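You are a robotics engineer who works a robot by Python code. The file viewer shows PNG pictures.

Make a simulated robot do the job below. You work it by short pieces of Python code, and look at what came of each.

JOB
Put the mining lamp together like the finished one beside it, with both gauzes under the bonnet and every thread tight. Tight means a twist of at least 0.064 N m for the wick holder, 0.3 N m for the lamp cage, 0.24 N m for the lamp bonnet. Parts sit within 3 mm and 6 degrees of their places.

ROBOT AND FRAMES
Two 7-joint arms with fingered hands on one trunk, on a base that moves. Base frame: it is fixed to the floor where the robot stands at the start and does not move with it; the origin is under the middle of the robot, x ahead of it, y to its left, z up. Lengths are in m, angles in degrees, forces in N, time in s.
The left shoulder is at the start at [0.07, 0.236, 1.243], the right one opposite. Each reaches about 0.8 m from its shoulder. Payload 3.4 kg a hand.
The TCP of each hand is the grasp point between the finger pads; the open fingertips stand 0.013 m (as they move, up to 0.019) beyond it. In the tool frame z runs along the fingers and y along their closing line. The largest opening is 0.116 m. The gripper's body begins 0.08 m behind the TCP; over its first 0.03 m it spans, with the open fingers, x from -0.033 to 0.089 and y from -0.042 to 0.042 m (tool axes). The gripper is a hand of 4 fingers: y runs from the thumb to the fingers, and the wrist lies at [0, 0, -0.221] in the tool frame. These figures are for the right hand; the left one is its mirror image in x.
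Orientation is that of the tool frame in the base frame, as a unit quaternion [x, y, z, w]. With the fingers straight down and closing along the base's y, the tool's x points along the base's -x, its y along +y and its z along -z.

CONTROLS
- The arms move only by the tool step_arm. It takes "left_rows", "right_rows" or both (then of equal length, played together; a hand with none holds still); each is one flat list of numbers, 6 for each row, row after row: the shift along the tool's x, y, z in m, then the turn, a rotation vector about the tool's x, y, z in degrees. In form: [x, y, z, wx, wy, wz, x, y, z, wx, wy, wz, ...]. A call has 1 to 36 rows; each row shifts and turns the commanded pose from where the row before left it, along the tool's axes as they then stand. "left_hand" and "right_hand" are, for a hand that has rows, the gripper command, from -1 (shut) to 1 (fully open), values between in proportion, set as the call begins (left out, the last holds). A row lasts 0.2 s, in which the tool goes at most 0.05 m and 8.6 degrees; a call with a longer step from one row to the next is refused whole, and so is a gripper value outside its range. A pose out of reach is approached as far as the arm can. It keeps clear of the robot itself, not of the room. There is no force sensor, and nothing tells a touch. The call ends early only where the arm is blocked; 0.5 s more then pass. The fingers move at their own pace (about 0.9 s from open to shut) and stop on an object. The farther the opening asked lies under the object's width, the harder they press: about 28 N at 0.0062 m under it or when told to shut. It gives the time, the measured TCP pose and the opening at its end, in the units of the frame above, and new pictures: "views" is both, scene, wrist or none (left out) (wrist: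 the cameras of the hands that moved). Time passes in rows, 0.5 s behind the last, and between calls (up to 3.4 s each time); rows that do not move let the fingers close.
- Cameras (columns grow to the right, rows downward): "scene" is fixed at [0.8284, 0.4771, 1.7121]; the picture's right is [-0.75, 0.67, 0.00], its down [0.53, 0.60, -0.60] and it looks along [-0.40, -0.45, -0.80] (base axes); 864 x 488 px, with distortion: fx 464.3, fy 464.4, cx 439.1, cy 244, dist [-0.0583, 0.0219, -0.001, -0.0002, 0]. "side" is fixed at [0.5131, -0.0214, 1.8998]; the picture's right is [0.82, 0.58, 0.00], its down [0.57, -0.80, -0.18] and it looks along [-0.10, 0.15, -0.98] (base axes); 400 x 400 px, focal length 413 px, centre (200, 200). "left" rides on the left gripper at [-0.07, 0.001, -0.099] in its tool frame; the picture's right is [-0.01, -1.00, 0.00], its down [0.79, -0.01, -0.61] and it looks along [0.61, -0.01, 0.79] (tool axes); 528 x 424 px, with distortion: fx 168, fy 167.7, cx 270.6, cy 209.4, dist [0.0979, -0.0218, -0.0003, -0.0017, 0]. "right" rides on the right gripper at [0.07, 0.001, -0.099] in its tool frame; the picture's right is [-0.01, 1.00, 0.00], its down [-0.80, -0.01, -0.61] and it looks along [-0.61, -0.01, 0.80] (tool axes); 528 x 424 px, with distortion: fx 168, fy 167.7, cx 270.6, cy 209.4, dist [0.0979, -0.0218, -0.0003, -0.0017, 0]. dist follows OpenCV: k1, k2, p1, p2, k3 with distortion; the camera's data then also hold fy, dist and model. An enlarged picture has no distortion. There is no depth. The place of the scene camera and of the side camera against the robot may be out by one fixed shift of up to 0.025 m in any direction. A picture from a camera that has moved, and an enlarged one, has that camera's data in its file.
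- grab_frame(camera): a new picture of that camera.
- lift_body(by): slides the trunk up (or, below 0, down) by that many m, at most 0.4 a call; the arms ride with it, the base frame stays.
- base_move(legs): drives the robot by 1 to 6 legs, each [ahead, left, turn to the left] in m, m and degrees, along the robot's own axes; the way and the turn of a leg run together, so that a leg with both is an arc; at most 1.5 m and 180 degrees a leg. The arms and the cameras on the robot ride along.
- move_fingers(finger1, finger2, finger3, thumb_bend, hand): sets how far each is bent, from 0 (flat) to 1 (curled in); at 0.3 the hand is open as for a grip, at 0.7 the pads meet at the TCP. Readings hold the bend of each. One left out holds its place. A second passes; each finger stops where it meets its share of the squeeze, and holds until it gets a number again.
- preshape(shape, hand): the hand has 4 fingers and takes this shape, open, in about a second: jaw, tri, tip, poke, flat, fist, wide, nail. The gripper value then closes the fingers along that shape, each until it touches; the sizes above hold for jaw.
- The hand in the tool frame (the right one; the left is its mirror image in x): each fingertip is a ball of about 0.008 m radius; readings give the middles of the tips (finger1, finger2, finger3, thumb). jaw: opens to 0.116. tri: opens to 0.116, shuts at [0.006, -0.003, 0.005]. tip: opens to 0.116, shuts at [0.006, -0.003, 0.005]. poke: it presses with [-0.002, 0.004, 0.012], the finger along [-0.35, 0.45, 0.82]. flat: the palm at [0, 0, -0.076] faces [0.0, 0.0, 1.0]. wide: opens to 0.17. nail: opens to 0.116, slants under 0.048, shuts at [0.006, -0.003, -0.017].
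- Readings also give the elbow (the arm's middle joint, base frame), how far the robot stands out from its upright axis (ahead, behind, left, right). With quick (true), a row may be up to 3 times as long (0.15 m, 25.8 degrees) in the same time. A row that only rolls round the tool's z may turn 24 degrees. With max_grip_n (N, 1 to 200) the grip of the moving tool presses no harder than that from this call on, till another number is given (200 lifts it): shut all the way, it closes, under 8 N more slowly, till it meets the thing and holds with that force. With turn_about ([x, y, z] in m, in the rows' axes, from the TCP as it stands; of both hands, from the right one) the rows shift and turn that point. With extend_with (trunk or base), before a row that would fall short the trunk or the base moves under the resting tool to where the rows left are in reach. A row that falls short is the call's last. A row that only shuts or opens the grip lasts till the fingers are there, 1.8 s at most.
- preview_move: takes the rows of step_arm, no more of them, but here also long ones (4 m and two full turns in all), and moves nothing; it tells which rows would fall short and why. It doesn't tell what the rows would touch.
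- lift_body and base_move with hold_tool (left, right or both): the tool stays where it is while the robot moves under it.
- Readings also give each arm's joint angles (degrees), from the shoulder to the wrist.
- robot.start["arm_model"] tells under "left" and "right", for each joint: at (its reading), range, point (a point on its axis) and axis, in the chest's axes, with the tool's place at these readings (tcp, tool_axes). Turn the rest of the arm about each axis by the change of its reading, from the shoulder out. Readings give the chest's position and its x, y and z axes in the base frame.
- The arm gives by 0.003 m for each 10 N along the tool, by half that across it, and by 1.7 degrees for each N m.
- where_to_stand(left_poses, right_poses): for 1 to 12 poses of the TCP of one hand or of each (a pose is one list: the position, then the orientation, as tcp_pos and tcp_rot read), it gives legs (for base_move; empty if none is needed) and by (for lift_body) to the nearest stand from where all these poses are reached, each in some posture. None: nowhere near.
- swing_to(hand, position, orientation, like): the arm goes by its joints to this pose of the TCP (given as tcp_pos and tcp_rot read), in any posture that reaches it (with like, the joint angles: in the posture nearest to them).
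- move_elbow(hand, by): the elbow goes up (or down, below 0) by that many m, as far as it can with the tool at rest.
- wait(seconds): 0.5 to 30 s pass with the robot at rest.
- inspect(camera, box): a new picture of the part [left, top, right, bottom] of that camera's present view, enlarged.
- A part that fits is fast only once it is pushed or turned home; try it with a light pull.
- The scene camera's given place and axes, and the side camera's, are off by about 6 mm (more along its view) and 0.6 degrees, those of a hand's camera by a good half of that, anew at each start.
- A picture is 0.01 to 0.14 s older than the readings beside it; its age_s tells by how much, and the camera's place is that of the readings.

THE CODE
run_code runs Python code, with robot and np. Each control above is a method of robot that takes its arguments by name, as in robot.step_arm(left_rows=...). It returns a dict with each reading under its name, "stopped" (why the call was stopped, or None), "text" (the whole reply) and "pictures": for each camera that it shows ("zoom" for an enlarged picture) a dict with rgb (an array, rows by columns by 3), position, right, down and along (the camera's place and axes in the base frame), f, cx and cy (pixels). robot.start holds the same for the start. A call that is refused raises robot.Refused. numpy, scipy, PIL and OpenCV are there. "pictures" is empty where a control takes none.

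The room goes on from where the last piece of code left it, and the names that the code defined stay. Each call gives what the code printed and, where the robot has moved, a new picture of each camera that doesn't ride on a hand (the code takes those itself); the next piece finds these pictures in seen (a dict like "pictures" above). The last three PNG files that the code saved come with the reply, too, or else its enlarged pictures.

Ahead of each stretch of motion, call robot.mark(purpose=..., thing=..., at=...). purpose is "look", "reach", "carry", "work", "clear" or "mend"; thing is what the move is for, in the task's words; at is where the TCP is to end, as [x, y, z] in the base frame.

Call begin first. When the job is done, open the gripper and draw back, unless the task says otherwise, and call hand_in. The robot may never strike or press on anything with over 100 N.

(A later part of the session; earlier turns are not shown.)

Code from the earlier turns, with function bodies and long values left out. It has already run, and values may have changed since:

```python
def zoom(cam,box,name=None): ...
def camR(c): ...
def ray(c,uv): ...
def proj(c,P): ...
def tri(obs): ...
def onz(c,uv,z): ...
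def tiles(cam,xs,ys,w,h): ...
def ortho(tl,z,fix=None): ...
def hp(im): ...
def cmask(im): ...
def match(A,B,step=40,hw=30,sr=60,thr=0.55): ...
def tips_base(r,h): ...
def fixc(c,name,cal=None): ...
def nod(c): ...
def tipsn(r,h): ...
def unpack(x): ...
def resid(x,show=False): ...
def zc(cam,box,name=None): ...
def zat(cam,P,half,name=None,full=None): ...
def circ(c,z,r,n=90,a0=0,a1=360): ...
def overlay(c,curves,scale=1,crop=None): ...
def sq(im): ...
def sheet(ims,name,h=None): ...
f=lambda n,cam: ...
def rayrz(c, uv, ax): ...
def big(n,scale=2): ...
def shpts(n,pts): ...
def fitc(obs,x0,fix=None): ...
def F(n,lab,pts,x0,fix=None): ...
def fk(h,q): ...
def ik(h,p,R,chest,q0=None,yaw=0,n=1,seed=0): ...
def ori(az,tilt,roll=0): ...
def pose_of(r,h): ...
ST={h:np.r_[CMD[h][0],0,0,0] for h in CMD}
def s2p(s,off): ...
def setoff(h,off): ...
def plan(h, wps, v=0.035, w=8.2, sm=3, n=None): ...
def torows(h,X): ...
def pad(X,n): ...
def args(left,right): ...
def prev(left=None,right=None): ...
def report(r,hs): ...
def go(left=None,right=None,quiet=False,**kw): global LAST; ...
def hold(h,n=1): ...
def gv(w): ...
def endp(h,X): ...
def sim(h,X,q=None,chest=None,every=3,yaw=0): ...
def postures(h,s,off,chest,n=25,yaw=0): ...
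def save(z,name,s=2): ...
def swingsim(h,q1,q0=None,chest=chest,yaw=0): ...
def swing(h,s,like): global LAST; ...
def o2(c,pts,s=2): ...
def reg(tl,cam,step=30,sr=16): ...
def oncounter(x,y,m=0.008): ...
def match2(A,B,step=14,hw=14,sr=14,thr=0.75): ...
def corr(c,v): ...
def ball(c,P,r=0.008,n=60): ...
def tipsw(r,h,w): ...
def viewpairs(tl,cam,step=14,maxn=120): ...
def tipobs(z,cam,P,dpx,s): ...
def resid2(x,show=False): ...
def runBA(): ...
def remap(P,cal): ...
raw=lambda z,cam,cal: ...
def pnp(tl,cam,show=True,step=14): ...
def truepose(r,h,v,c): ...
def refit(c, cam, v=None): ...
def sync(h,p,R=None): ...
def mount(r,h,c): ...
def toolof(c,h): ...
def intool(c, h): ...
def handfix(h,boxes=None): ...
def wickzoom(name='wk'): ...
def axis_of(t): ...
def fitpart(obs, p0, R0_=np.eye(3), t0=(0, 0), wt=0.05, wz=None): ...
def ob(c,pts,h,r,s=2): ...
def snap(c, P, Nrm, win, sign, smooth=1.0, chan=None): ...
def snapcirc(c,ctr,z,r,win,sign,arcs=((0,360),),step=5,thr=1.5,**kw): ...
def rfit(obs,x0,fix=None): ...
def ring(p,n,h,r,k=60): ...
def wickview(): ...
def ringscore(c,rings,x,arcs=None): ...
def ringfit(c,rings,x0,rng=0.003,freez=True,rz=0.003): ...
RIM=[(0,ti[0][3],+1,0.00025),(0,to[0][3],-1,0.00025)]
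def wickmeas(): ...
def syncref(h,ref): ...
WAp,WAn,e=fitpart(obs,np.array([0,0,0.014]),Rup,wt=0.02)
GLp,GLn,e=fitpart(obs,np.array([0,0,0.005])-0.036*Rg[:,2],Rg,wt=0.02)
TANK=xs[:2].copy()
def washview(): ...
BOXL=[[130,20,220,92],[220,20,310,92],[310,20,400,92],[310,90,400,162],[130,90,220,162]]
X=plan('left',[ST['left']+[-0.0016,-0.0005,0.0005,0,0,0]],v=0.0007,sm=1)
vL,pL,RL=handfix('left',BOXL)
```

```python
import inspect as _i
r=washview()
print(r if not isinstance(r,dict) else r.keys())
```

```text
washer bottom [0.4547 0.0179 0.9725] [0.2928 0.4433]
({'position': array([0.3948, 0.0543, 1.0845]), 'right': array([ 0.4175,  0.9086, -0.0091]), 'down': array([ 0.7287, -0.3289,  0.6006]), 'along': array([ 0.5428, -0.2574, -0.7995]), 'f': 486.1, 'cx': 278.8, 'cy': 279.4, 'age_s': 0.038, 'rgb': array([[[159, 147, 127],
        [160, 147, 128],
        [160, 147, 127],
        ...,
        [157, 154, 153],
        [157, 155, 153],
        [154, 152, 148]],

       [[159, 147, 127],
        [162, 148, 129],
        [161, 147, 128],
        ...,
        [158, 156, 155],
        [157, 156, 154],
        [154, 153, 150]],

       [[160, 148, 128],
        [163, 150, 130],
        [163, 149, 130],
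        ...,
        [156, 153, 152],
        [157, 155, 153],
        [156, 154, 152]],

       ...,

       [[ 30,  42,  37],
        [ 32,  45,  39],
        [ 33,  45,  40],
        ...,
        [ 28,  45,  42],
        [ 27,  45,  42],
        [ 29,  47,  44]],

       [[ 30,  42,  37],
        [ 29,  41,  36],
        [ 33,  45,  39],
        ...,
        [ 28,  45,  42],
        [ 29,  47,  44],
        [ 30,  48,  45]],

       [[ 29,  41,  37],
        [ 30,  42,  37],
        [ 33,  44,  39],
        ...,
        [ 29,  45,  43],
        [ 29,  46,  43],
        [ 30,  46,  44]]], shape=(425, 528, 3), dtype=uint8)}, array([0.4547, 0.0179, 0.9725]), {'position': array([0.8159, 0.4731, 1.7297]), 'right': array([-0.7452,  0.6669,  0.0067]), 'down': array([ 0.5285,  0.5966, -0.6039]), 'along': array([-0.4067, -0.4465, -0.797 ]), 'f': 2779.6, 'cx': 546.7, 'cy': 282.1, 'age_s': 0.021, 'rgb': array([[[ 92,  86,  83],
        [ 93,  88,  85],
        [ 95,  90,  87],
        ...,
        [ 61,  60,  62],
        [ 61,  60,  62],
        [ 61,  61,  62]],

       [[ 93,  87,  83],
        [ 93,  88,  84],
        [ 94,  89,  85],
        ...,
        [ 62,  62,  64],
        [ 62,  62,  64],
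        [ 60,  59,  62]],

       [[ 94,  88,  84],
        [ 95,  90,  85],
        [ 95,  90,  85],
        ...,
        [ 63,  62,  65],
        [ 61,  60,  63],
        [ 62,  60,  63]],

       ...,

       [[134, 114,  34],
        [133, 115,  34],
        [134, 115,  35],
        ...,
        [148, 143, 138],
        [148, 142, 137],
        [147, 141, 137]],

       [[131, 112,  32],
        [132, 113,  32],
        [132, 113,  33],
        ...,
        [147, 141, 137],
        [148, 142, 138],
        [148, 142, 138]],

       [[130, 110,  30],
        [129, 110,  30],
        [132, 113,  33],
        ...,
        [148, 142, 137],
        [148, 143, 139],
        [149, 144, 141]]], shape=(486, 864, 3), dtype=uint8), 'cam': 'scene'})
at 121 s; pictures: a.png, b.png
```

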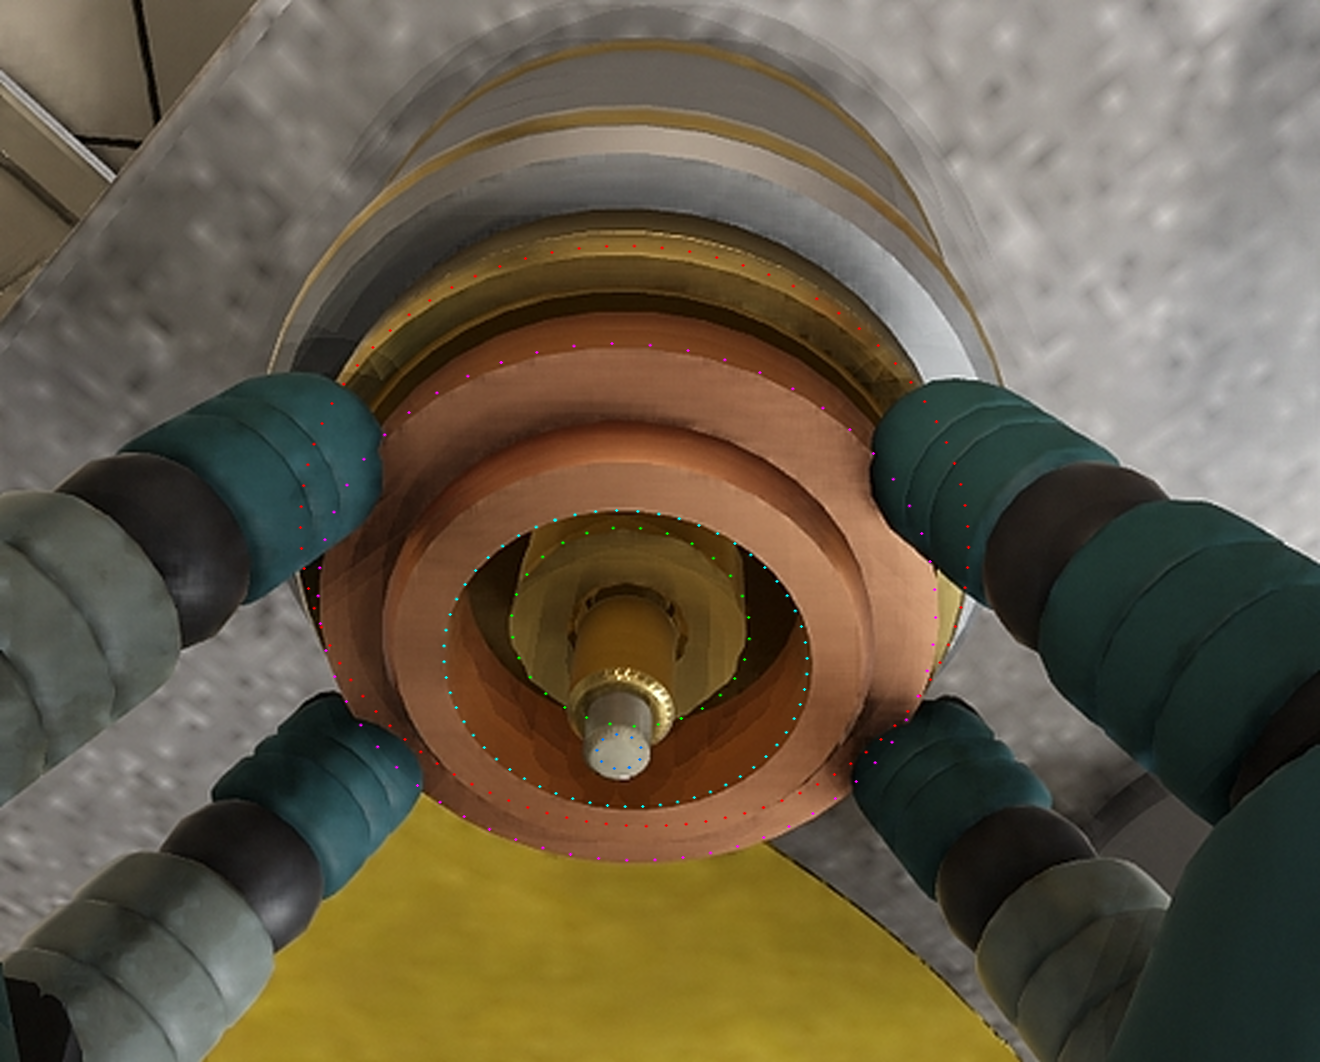

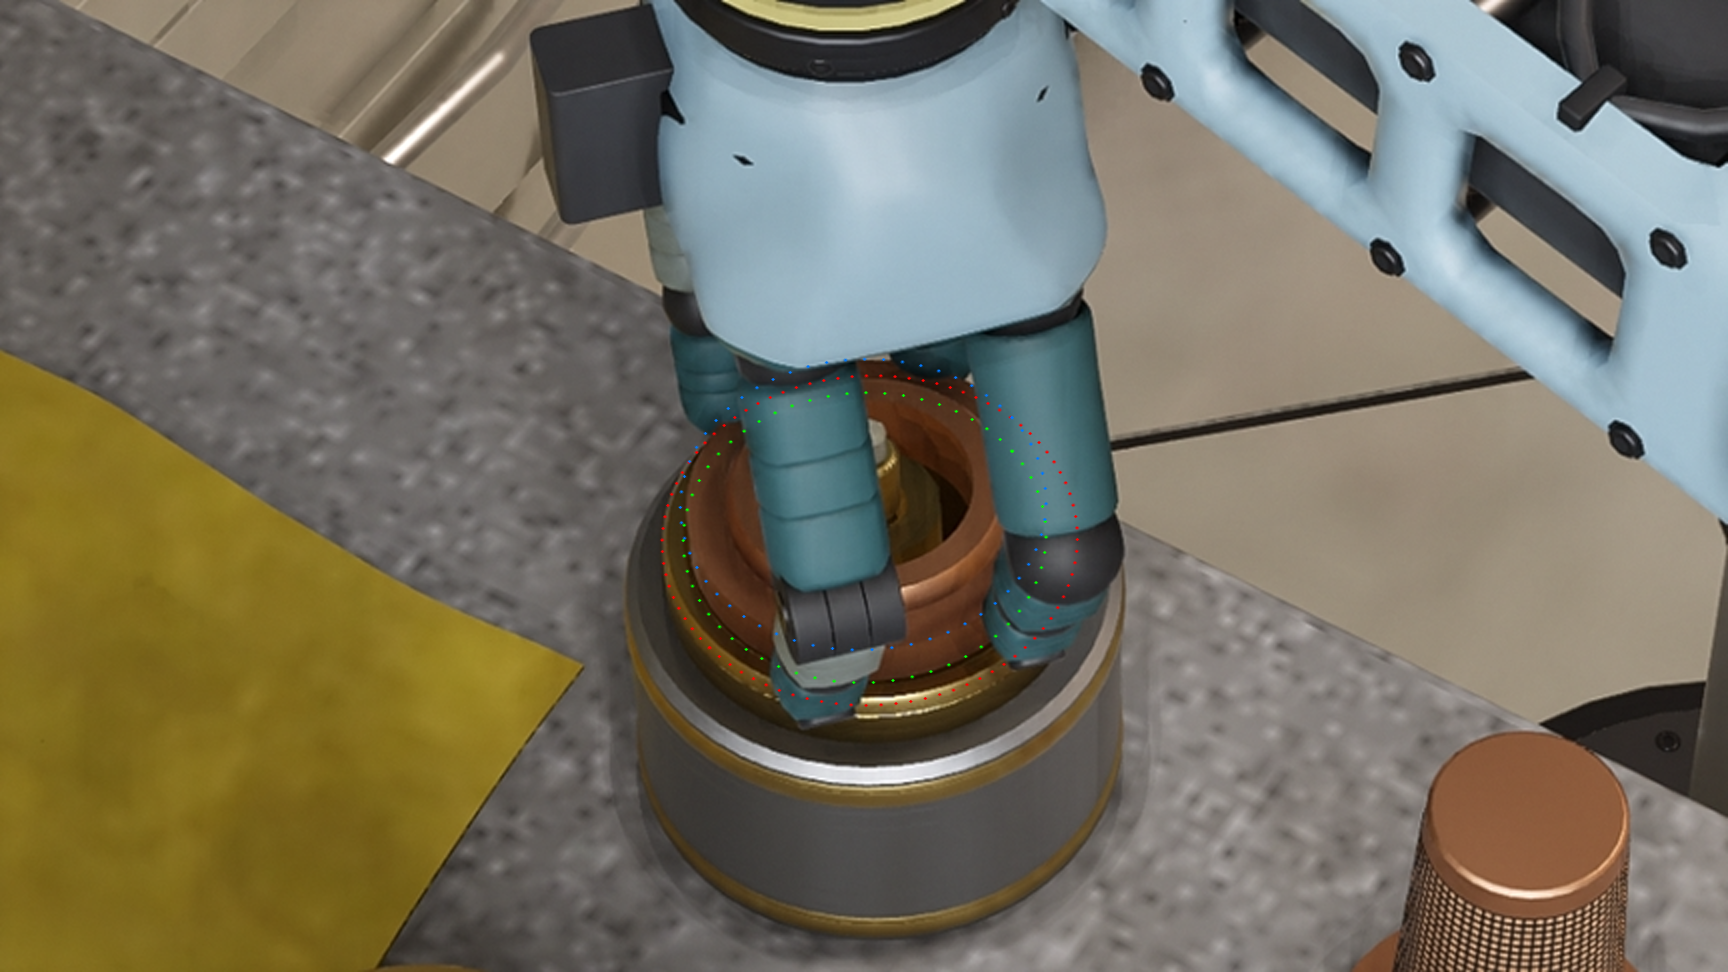

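```python
robot.mark(purpose='clear',thing='washer',at=[0.4535,0.0195,0.988])
s=ST['left'].copy();s[2]+=0.0015
X=plan('left',[s],n=4)
r=go(left=X,left_hand=gv(0.066))
c=fixc(zoom('left',[190,110,340,260]),'left')
save(overlay(c,[circ(TANK,0.972,0.0356),circ(TANK,0.9816,0.0121,30),circ(TANK,1.0007,0.002,10),circ(TANK,0.9800,0.0311),circ(TANK,0.9854,0.0178)],2.5),'a',1)
z=zat('scene',(*TANK,0.985),0.045);save(overlay(z,[circ(TANK,0.972,0.0356),circ(TANK,0.98,0.0311)],2),'b',1)
```

```text
left tcp [0.453  0.0207 0.9859] err mm [ 0.3  0.3 -1.5] rot err [ 0.02  0.11 -0.18] w 0.0659
   q [56.6, 24.0, -83.9, 112.1, 58.9, -93.8, -29.8] elbow [0.4018, 0.324, 1.204] tips [[-0.0195, 0.041, 0.0043], [0.0183, 0.0419, 0.0051], [0.0194, -0.0411, 0.0048], [-0.0194, -0.0402, 0.004]]
t 122.6 stopped None chest [0.1169, -0.0013, 1.3453]
at 123 s; pictures: scene, side, a.png, b.png
```

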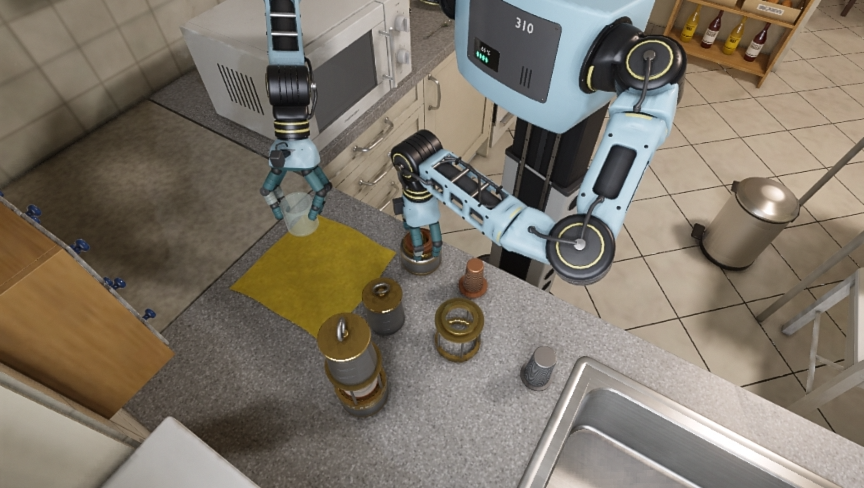

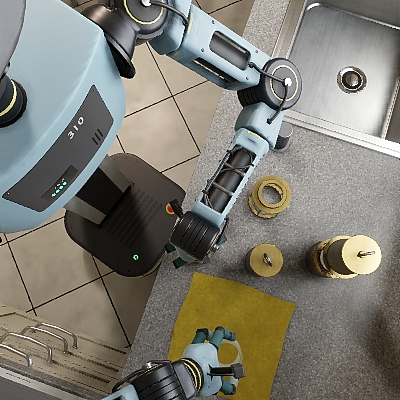

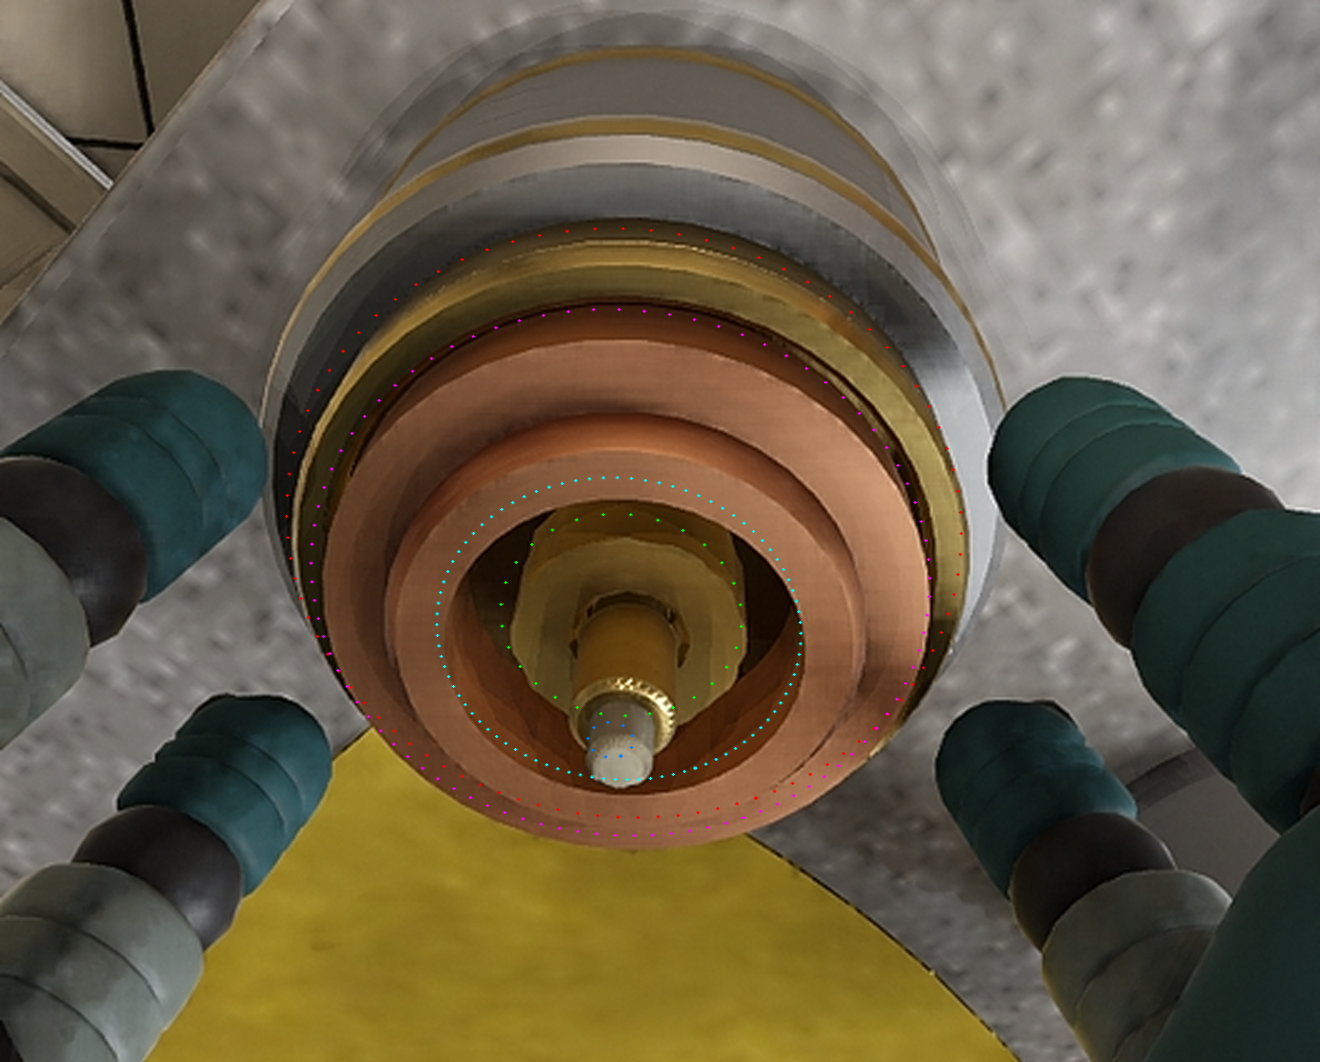

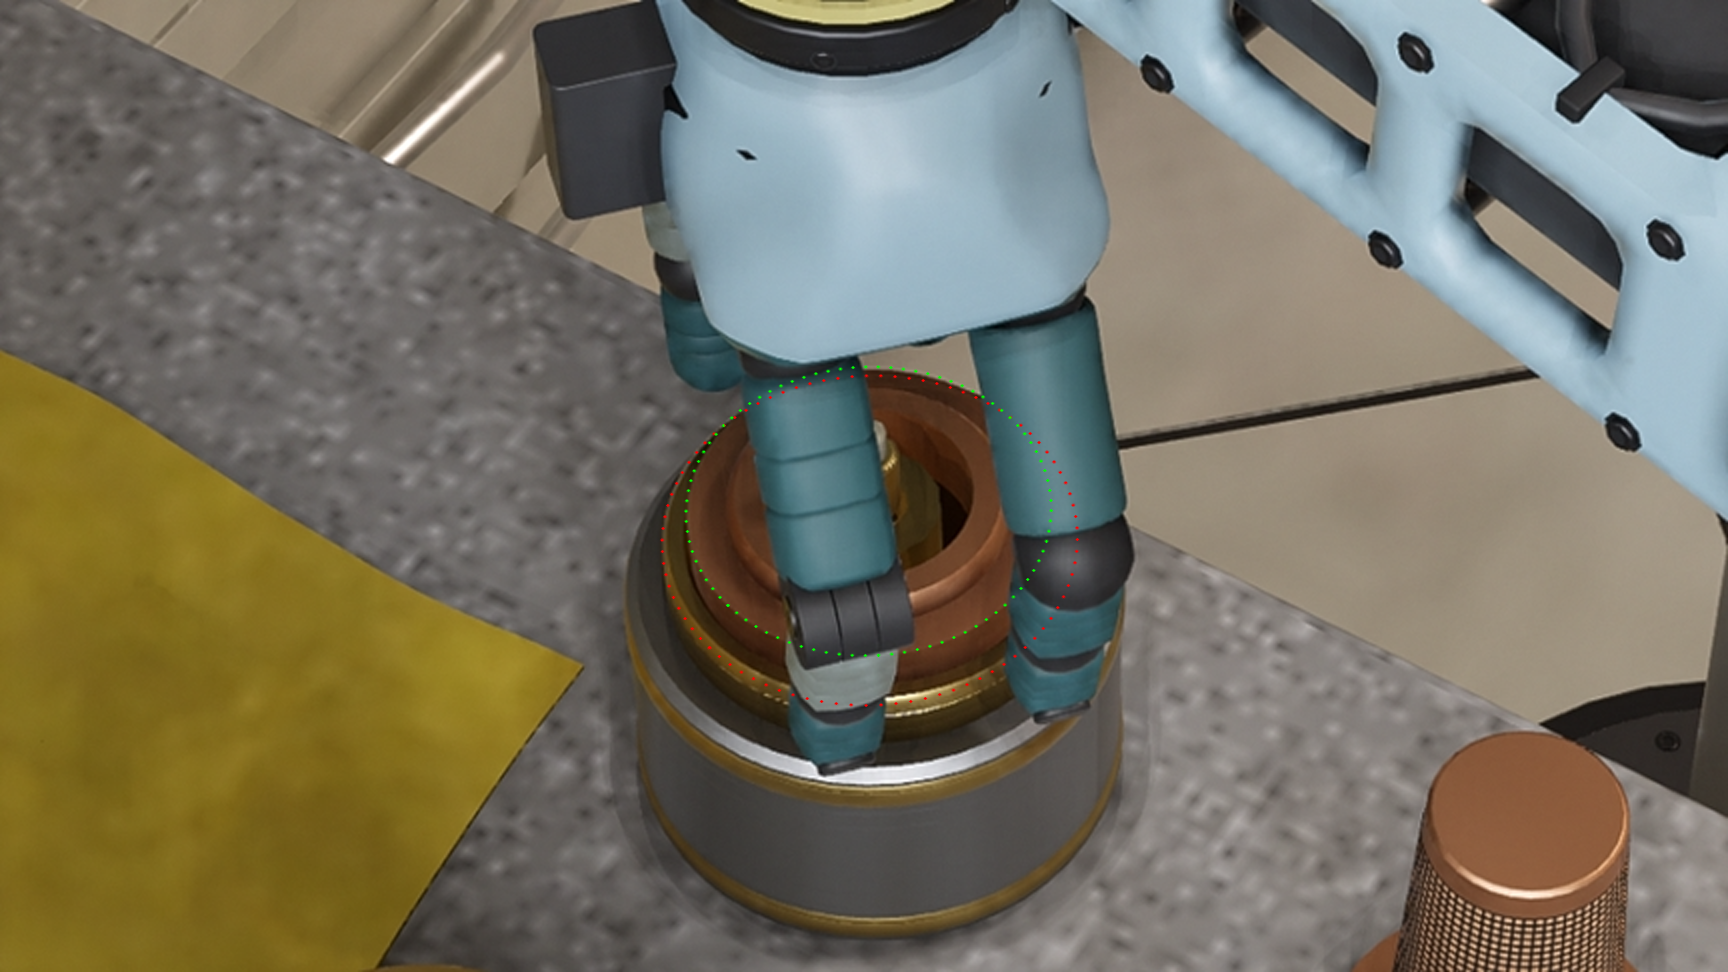

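```python
print(RIM,BOXL)
v,pt,Rt=handfix('left',BOXL)
c=corr(fixc(zoom('left',[190,110,340,260]),'left'),v)
print(ringfit(c,RIM,[*TANK,0.972]))
save(overlay(c,[circ(TANK,0.972,0.0356),circ(TANK,0.9816,0.0121,30),circ(TANK,1.0007,0.002,10),circ(TANK,0.9800,0.0311),circ(TANK,0.9854,0.0178)],2.5),'a',1)
```

```text
[(0, np.float64(0.03258372273373716), 1, 0.00025), (0, np.float64(0.03557441167932255), -1, 0.00025)] [[130, 20, 220, 92], [220, 20, 310, 92], [310, 20, 400, 92], [310, 90, 400, 162], [130, 90, 220, 162]]
pnp 118 dp mm [-2.32  0.33 -0.07] dr deg [ 0.01  0.11 -0.05] med res 0.06
left true ref [0.454  0.0184 0.972 ] cmd [  0.4537   0.0192   0.9729 -25.       0.     180.    ] rot [ 0.2   0.2  -0.33]
(array([0.4536, 0.018 , 0.9724]), np.float64(28.05902099609375))
at 123 s; pictures: a.png
```

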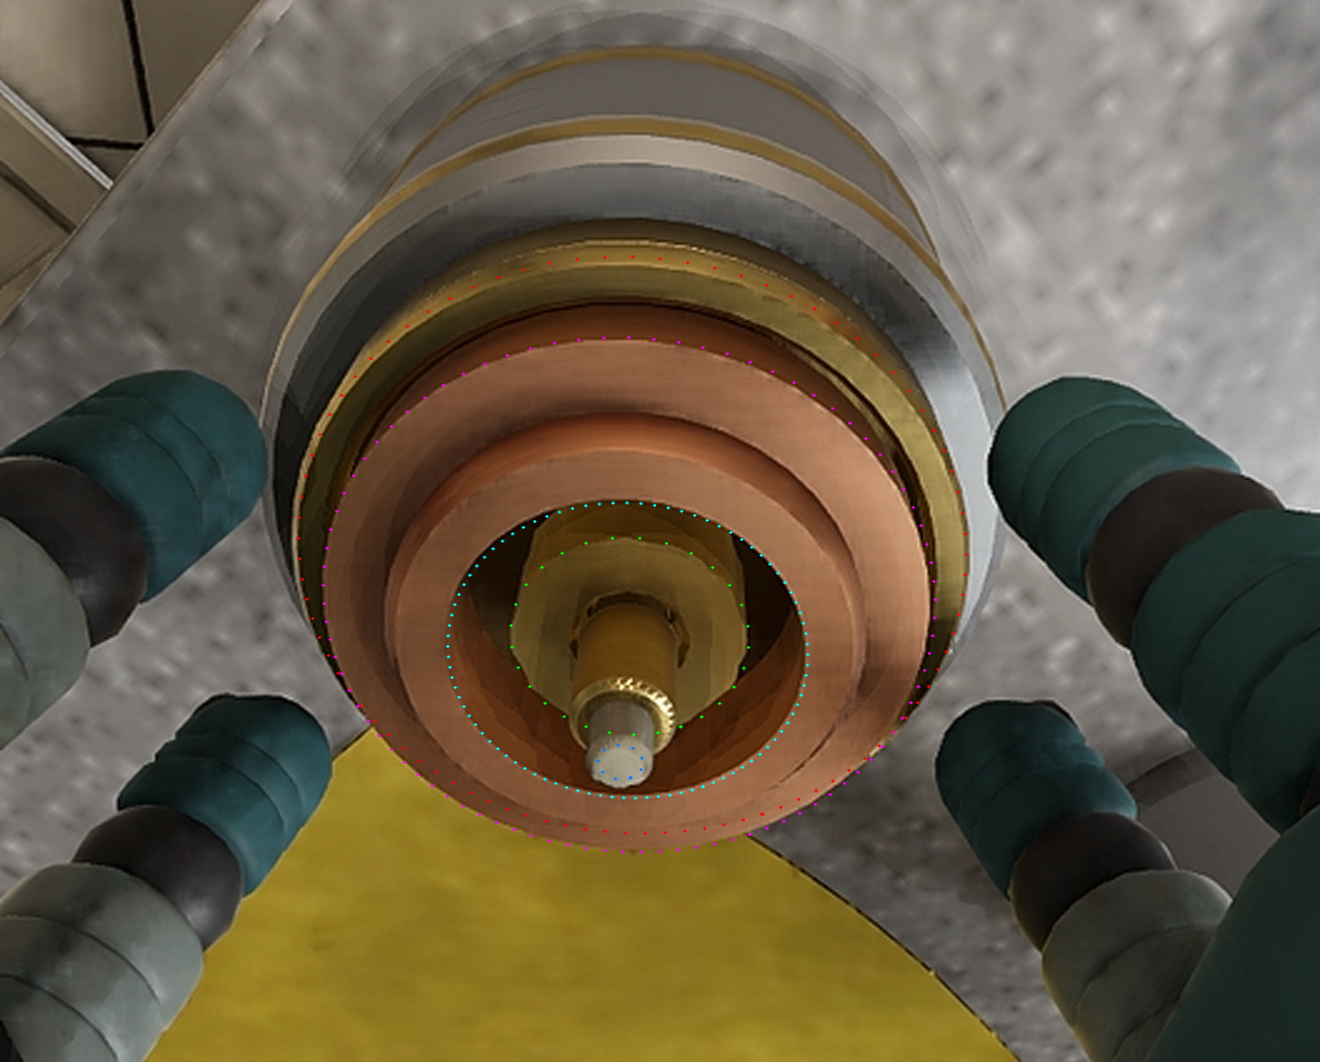

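```python
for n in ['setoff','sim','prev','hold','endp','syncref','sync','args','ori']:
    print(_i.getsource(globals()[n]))
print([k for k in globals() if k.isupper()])
print(INNER,OUTER,CAGE,BON,GLp,GLn)
z=zat('scene',(*INNER,0.95),0.06);save(overlay(z,[circ(INNER,0.9167,0.030),circ(INNER,0.9896,0.0165),circ(INNER,0.9167,0.0206)],1.5),'a',1)
```

```text
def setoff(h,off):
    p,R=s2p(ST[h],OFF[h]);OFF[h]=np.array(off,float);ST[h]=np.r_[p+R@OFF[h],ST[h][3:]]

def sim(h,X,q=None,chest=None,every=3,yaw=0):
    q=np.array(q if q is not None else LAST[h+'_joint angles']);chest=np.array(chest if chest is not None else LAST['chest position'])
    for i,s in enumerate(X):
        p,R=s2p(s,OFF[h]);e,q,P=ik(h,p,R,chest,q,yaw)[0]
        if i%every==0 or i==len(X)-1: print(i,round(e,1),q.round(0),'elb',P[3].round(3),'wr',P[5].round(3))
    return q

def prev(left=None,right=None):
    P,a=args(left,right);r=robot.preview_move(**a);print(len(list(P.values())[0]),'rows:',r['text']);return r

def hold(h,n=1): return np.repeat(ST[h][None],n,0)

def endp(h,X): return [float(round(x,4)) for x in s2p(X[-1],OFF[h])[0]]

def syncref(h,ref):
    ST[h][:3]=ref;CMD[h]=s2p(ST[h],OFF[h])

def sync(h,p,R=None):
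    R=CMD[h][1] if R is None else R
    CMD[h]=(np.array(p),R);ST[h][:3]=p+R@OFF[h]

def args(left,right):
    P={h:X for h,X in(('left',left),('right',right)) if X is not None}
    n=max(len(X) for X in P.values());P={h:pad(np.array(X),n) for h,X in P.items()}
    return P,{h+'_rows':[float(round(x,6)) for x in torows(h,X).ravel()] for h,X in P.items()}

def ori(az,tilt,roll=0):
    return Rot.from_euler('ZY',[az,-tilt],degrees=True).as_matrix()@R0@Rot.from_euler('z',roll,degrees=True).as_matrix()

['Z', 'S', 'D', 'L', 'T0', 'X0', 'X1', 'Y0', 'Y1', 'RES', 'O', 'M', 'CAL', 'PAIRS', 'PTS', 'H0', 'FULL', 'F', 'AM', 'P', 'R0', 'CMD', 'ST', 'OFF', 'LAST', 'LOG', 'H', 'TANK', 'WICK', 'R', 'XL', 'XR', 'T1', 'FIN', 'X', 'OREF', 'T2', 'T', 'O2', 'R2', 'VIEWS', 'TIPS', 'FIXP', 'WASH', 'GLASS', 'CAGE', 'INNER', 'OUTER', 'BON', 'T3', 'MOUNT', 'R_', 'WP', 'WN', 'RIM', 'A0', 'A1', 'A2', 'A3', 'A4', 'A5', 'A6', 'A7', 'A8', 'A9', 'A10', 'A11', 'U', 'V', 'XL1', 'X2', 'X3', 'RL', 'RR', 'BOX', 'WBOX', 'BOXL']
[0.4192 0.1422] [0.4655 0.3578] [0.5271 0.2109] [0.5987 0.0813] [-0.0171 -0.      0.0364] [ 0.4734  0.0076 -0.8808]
at 123 s; pictures: a.png
```

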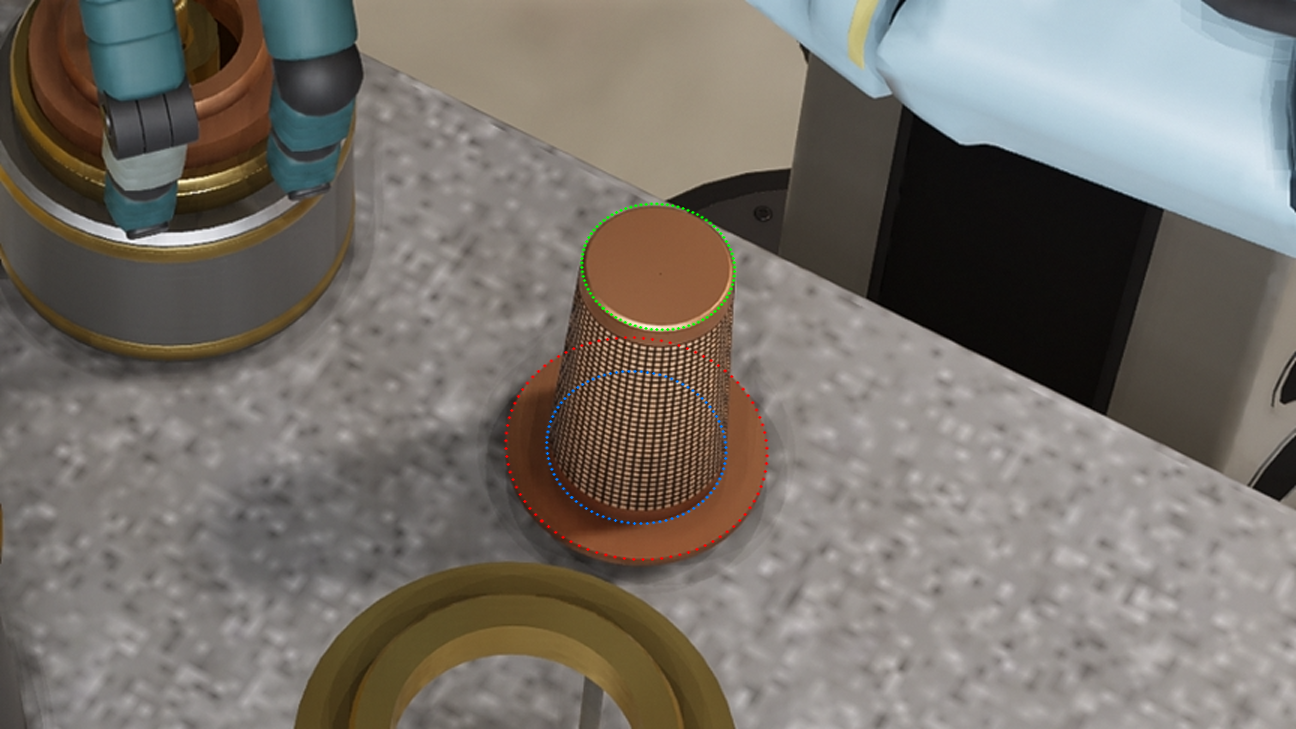

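```python
setoff('left',[0,0,0.005])
sL=ST['left'].copy();print(sL)
XL=plan('left',[([sL[0],sL[1],1.02,-25,0,180],0.025),[*INNER,1.025,-25,0,180],([*INNER,1.008,-25,0,180],0.015)],v=0.03)
XR=plan('right',[[0.50,-0.03,1.035,80,30,-180],([*TANK,1.022,85,30,-180],0.02),([*TANK,1.008,85,30,-180],0.012)],v=0.03)
XR=np.vstack([hold('right',2),XR])
print(len(XL),len(XR))
sim('left',XL);sim('right',XR)
for i in range(max(len(XL),len(XR))):
    a=XL[min(i,len(XL)-1)];b=XR[min(i,len(XR)-1)];print(i,a[:3].round(3),b[:4].round(3),np.linalg.norm(a[:2]-b[:2]).round(3))
prev(XL,XR);
```

```text
[  0.4527   0.0204   0.9824 -25.       0.     180.    ]
9 14
0 0.0 [ 57.  24. -83. 113.  60. -95. -29.] elb [0.405 0.321 1.207] wr [0.453 0.02  1.217]
3 0.0 [ 58.  34. -80. 123.  64. -97. -29.] elb [0.394 0.362 1.222] wr [0.441 0.062 1.248]
6 0.0 [ 56.  51. -79. 135.  64. -93. -34.] elb [0.347 0.43  1.241] wr [0.421 0.134 1.245]
8 0.0 [ 54.  53. -80. 135.  62. -91. -36.] elb [0.339 0.436 1.242] wr [0.419 0.142 1.234]
0 0.0 [ 103.   50. -119.  111.  -99.   41.  -70.] elb [ 0.379 -0.43   1.377] wr [ 0.549 -0.201  1.272]
3 0.0 [ 103.   50. -119.  114.  -98.   40.  -74.] elb [ 0.378 -0.431  1.377] wr [ 0.535 -0.192  1.271]
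6 0.0 [ 102.   48. -119.  122.  -94.   39.  -88.] elb [ 0.385 -0.423  1.376] wr [ 0.496 -0.16   1.268]
9 0.0 [ 101.   41. -118.  126.  -97.   39.  -87.] elb [ 0.407 -0.397  1.374] wr [ 0.463 -0.12   1.261]
12 0.0 [  98.   35. -118.  126. -104.   38.  -80.] elb [ 0.422 -0.374  1.365] wr [ 0.444 -0.095  1.244]
13 0.0 [  97.   35. -118.  126. -105.   37.  -80.] elb [ 0.423 -0.373  1.362] wr [ 0.444 -0.095  1.24 ]
0 [0.453 0.02  0.991] [ 0.63 -0.12  1.04 45.  ] 0.226
1 [0.451 0.025 1.003] [ 0.63 -0.12  1.04 45.  ] 0.23
2 [0.448 0.039 1.016] [ 0.622 -0.114  1.04  47.188] 0.232
3 [0.441 0.062 1.022] [ 0.606 -0.103  1.039 51.563] 0.233
4 [0.434 0.09  1.023] [ 0.581 -0.086  1.038 58.126] 0.23
5 [0.426 0.117 1.023] [ 0.557 -0.069  1.037 64.689] 0.228
6 [0.421 0.134 1.018] [ 0.532 -0.052  1.036 71.252] 0.217
7 [0.419 0.142 1.013] [ 0.511 -0.036  1.035 76.676] 0.201
8 [0.419 0.142 1.008] [ 0.492 -0.021  1.032 80.392] 0.179
9 [0.419 0.142 1.008] [ 0.478 -0.007  1.029 82.4  ] 0.16
10 [0.419 0.142 1.008] [ 0.466  0.006  1.025 83.746] 0.144
11 [0.419 0.142 1.008] [ 0.458  0.015  1.018 84.613] 0.133
12 [0.419 0.142 1.008] [ 0.454  0.019  1.012 85.   ] 0.129
13 [0.419 0.142 1.008] [ 0.454  0.019  1.008 85.   ] 0.129
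14 rows: every row is in reach
left fingertips at the last pose, as now bent (base frame): [[0.385, 0.112, 1.008], [0.419, 0.095, 1.007], [0.454, 0.17, 1.007], [0.42, 0.187, 1.008]]
right fingertips at the last pose, as now bent (base frame): [[0.485, 0.029, 1.054], [0.483, -0.003, 1.035], [0.422, 0.002, 1.035], [0.424, 0.034, 1.054]]
at 123 s; pictures: scene, side
```

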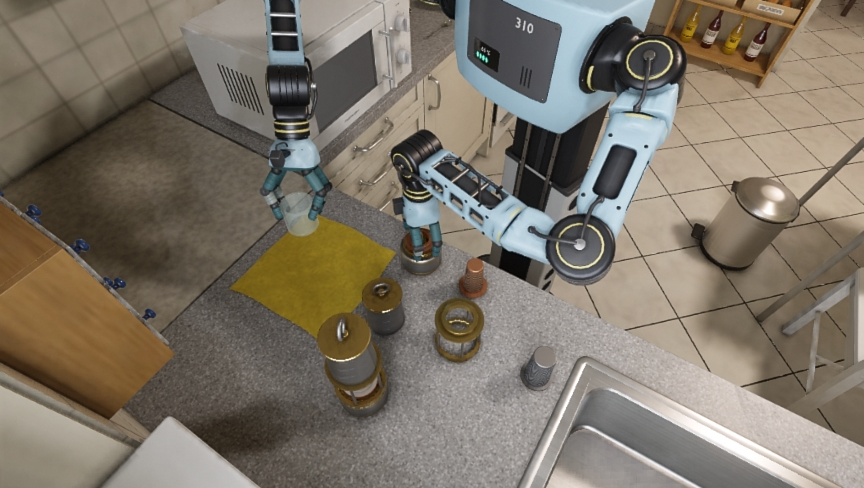

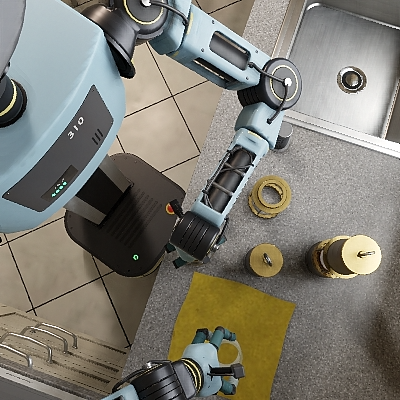

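```python
robot.mark(purpose='carry',thing='glass',at=endp('right',XR))
r=go(left=XL,right=XR)
c=fixc(robot.grab_frame(camera='right')['pictures']['right'],'right')
p_,R_=toolof(c,'right');b=p_+R_@GLp;n=R_@GLn;print('glass bottom',b,np.degrees(n[:2]))
save(overlay(c,[circ(TANK,0.972,0.0356),circ(TANK,0.98,0.0311),ring(b,n,0,0.030),ring(b,n,0.058,0.030)],2),'a',1)
c=fixc(robot.grab_frame(camera='left')['pictures']['left'],'left')
save(overlay(c,[circ(INNER,0.9167,0.030),circ(INNER,0.9896,0.0165)],2),'b',1)
z=zat('scene',(*TANK,1.01),0.07);save(overlay(z,[circ(TANK,0.98,0.0311),ring(b,n,0,0.030),ring(b,n,0.058,0.030)],1.5),'c',1)
```

```text
left tcp [0.4195 0.141  1.0126] err mm [ 0.3 -1.2 -0.4] rot err [-0.06  0.25 -0.18] w 0.0659
   q [53.9, 52.2, -79.3, 134.3, 61.9, -91.9, -35.6] elbow [0.3376, 0.4344, 1.2394] tips [[-0.0195, 0.041, 0.0043], [0.0183, 0.0419, 0.0051], [0.0194, -0.0411, 0.0048], [-0.0194, -0.0402, 0.004]]
right tcp [0.454  0.0129 1.0488] err mm [ 0.2 -2.3  0.8] rot err [-0.13  0.26  0.28] w 0.0469
   q [97.9, 35.6, -118.7, 126.2, -103.8, 37.0, -81.4] elbow [0.4194, -0.3772, 1.3628] tips [[0.0198, 0.0291, 0.0041], [-0.0195, 0.0315, 0.0039], [-0.0185, -0.0307, 0.0039], [0.0177, -0.0303, 0.0041]]
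t 126.6 stopped None chest [0.1149, -0.0001, 1.3455]
glass bottom [0.4533 0.0157 1.0095] [ 0.3844 -1.7788]
at 127 s; pictures: scene, side, a.png, b.png, c.png
```

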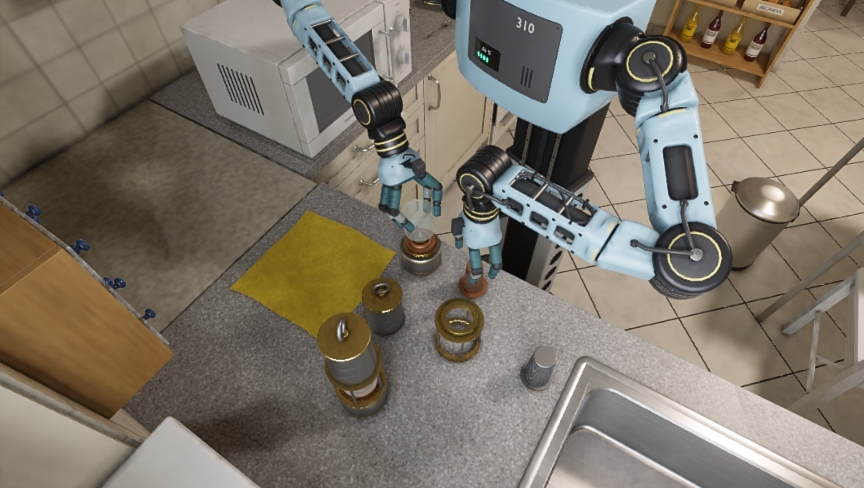

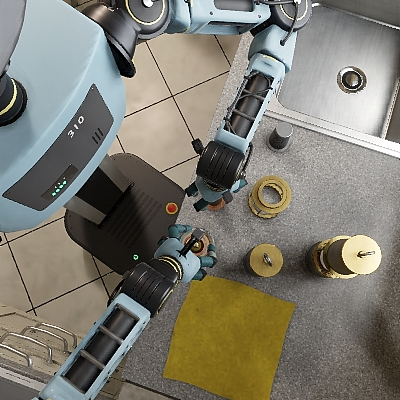

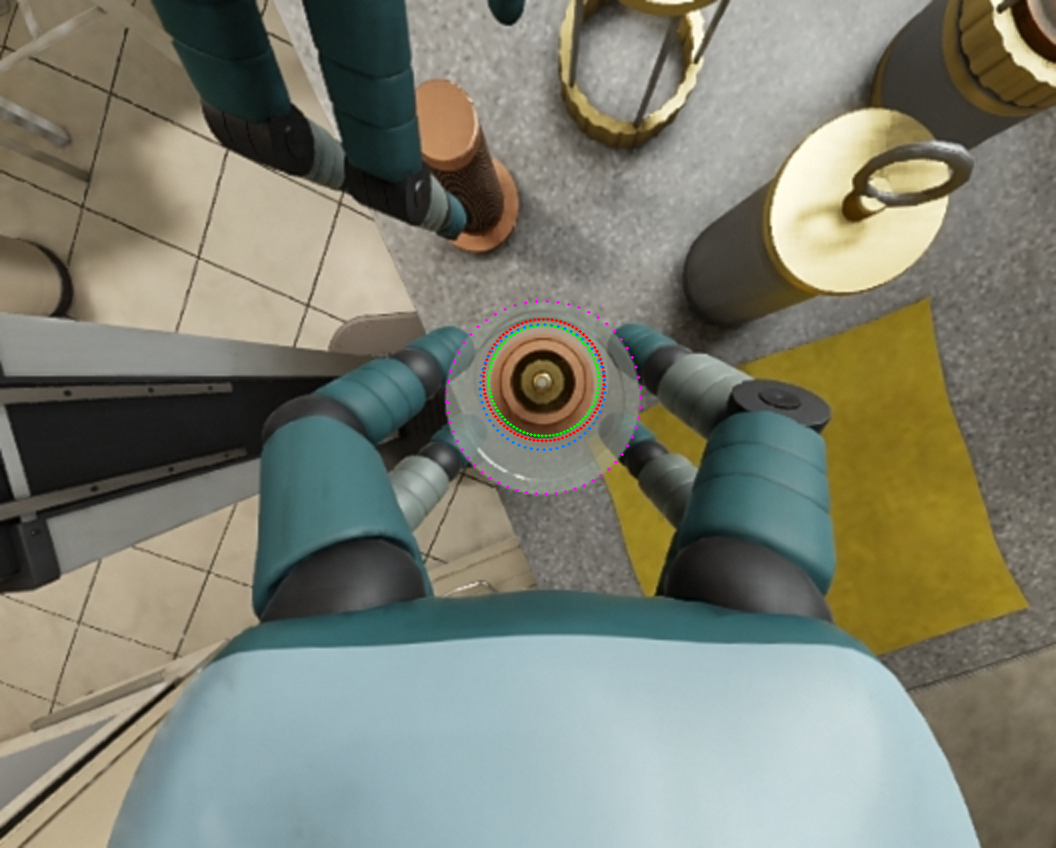

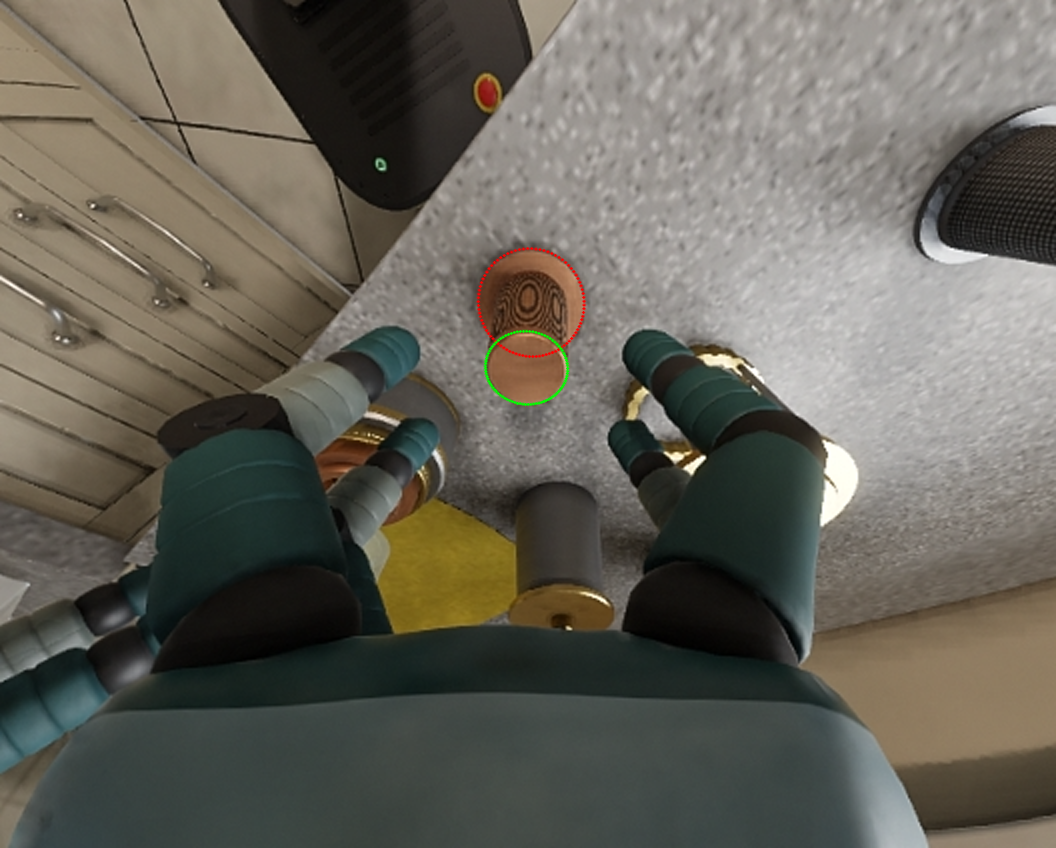

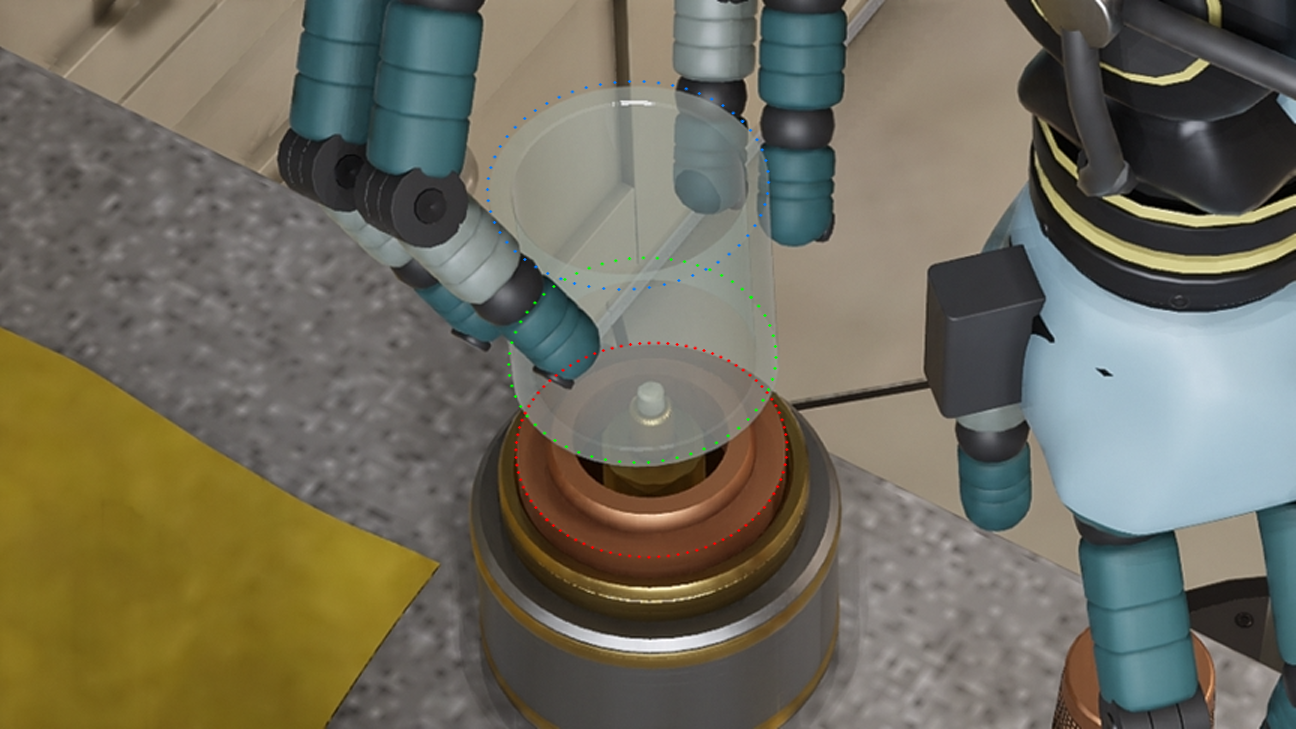

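```python
c=fixc(zoom('right',[205,140,340,250]),'right')
x,sc=ringfit(c,[(0,0.0178,1,0.0003)],[*TANK,0.9854],freez=False);print('washer as seen',x,sc)
p_,R_=toolof(c,'right');b=p_+R_@GLp;n=R_@GLn;print('glass bottom',b,np.degrees(n[:2]),'rel',(b-x)*1e3)
save(overlay(c,[circ(x[:2],0.9854,0.0178),ring(b,n,0,0.0253),ring(b,n,0.058,0.030),ring(b,n,0.058,0.0253)],2.5),'a',1)
v,pt,Rt=handfix('right',[[270,90,360,162],[300,100,390,172],[250,40,340,112]])
```

```text
washer as seen [0.4535 0.0179 0.9854] 45.0
glass bottom [0.4533 0.0157 1.0095] [ 0.3844 -1.7788] rel [-0.2476 -2.2616 24.0996]
pnp 322 dp mm [ 0.09  0.02 -1.01] dr deg [ 0.06 -0.   -0.09] med res 0.06
right true ref [0.4534 0.0159 1.0085] cmd [   0.454     0.0185    1.008    85.       30.     -180.    ] rot [0.07 0.09 0.18]
at 127 s; pictures: a.png
```

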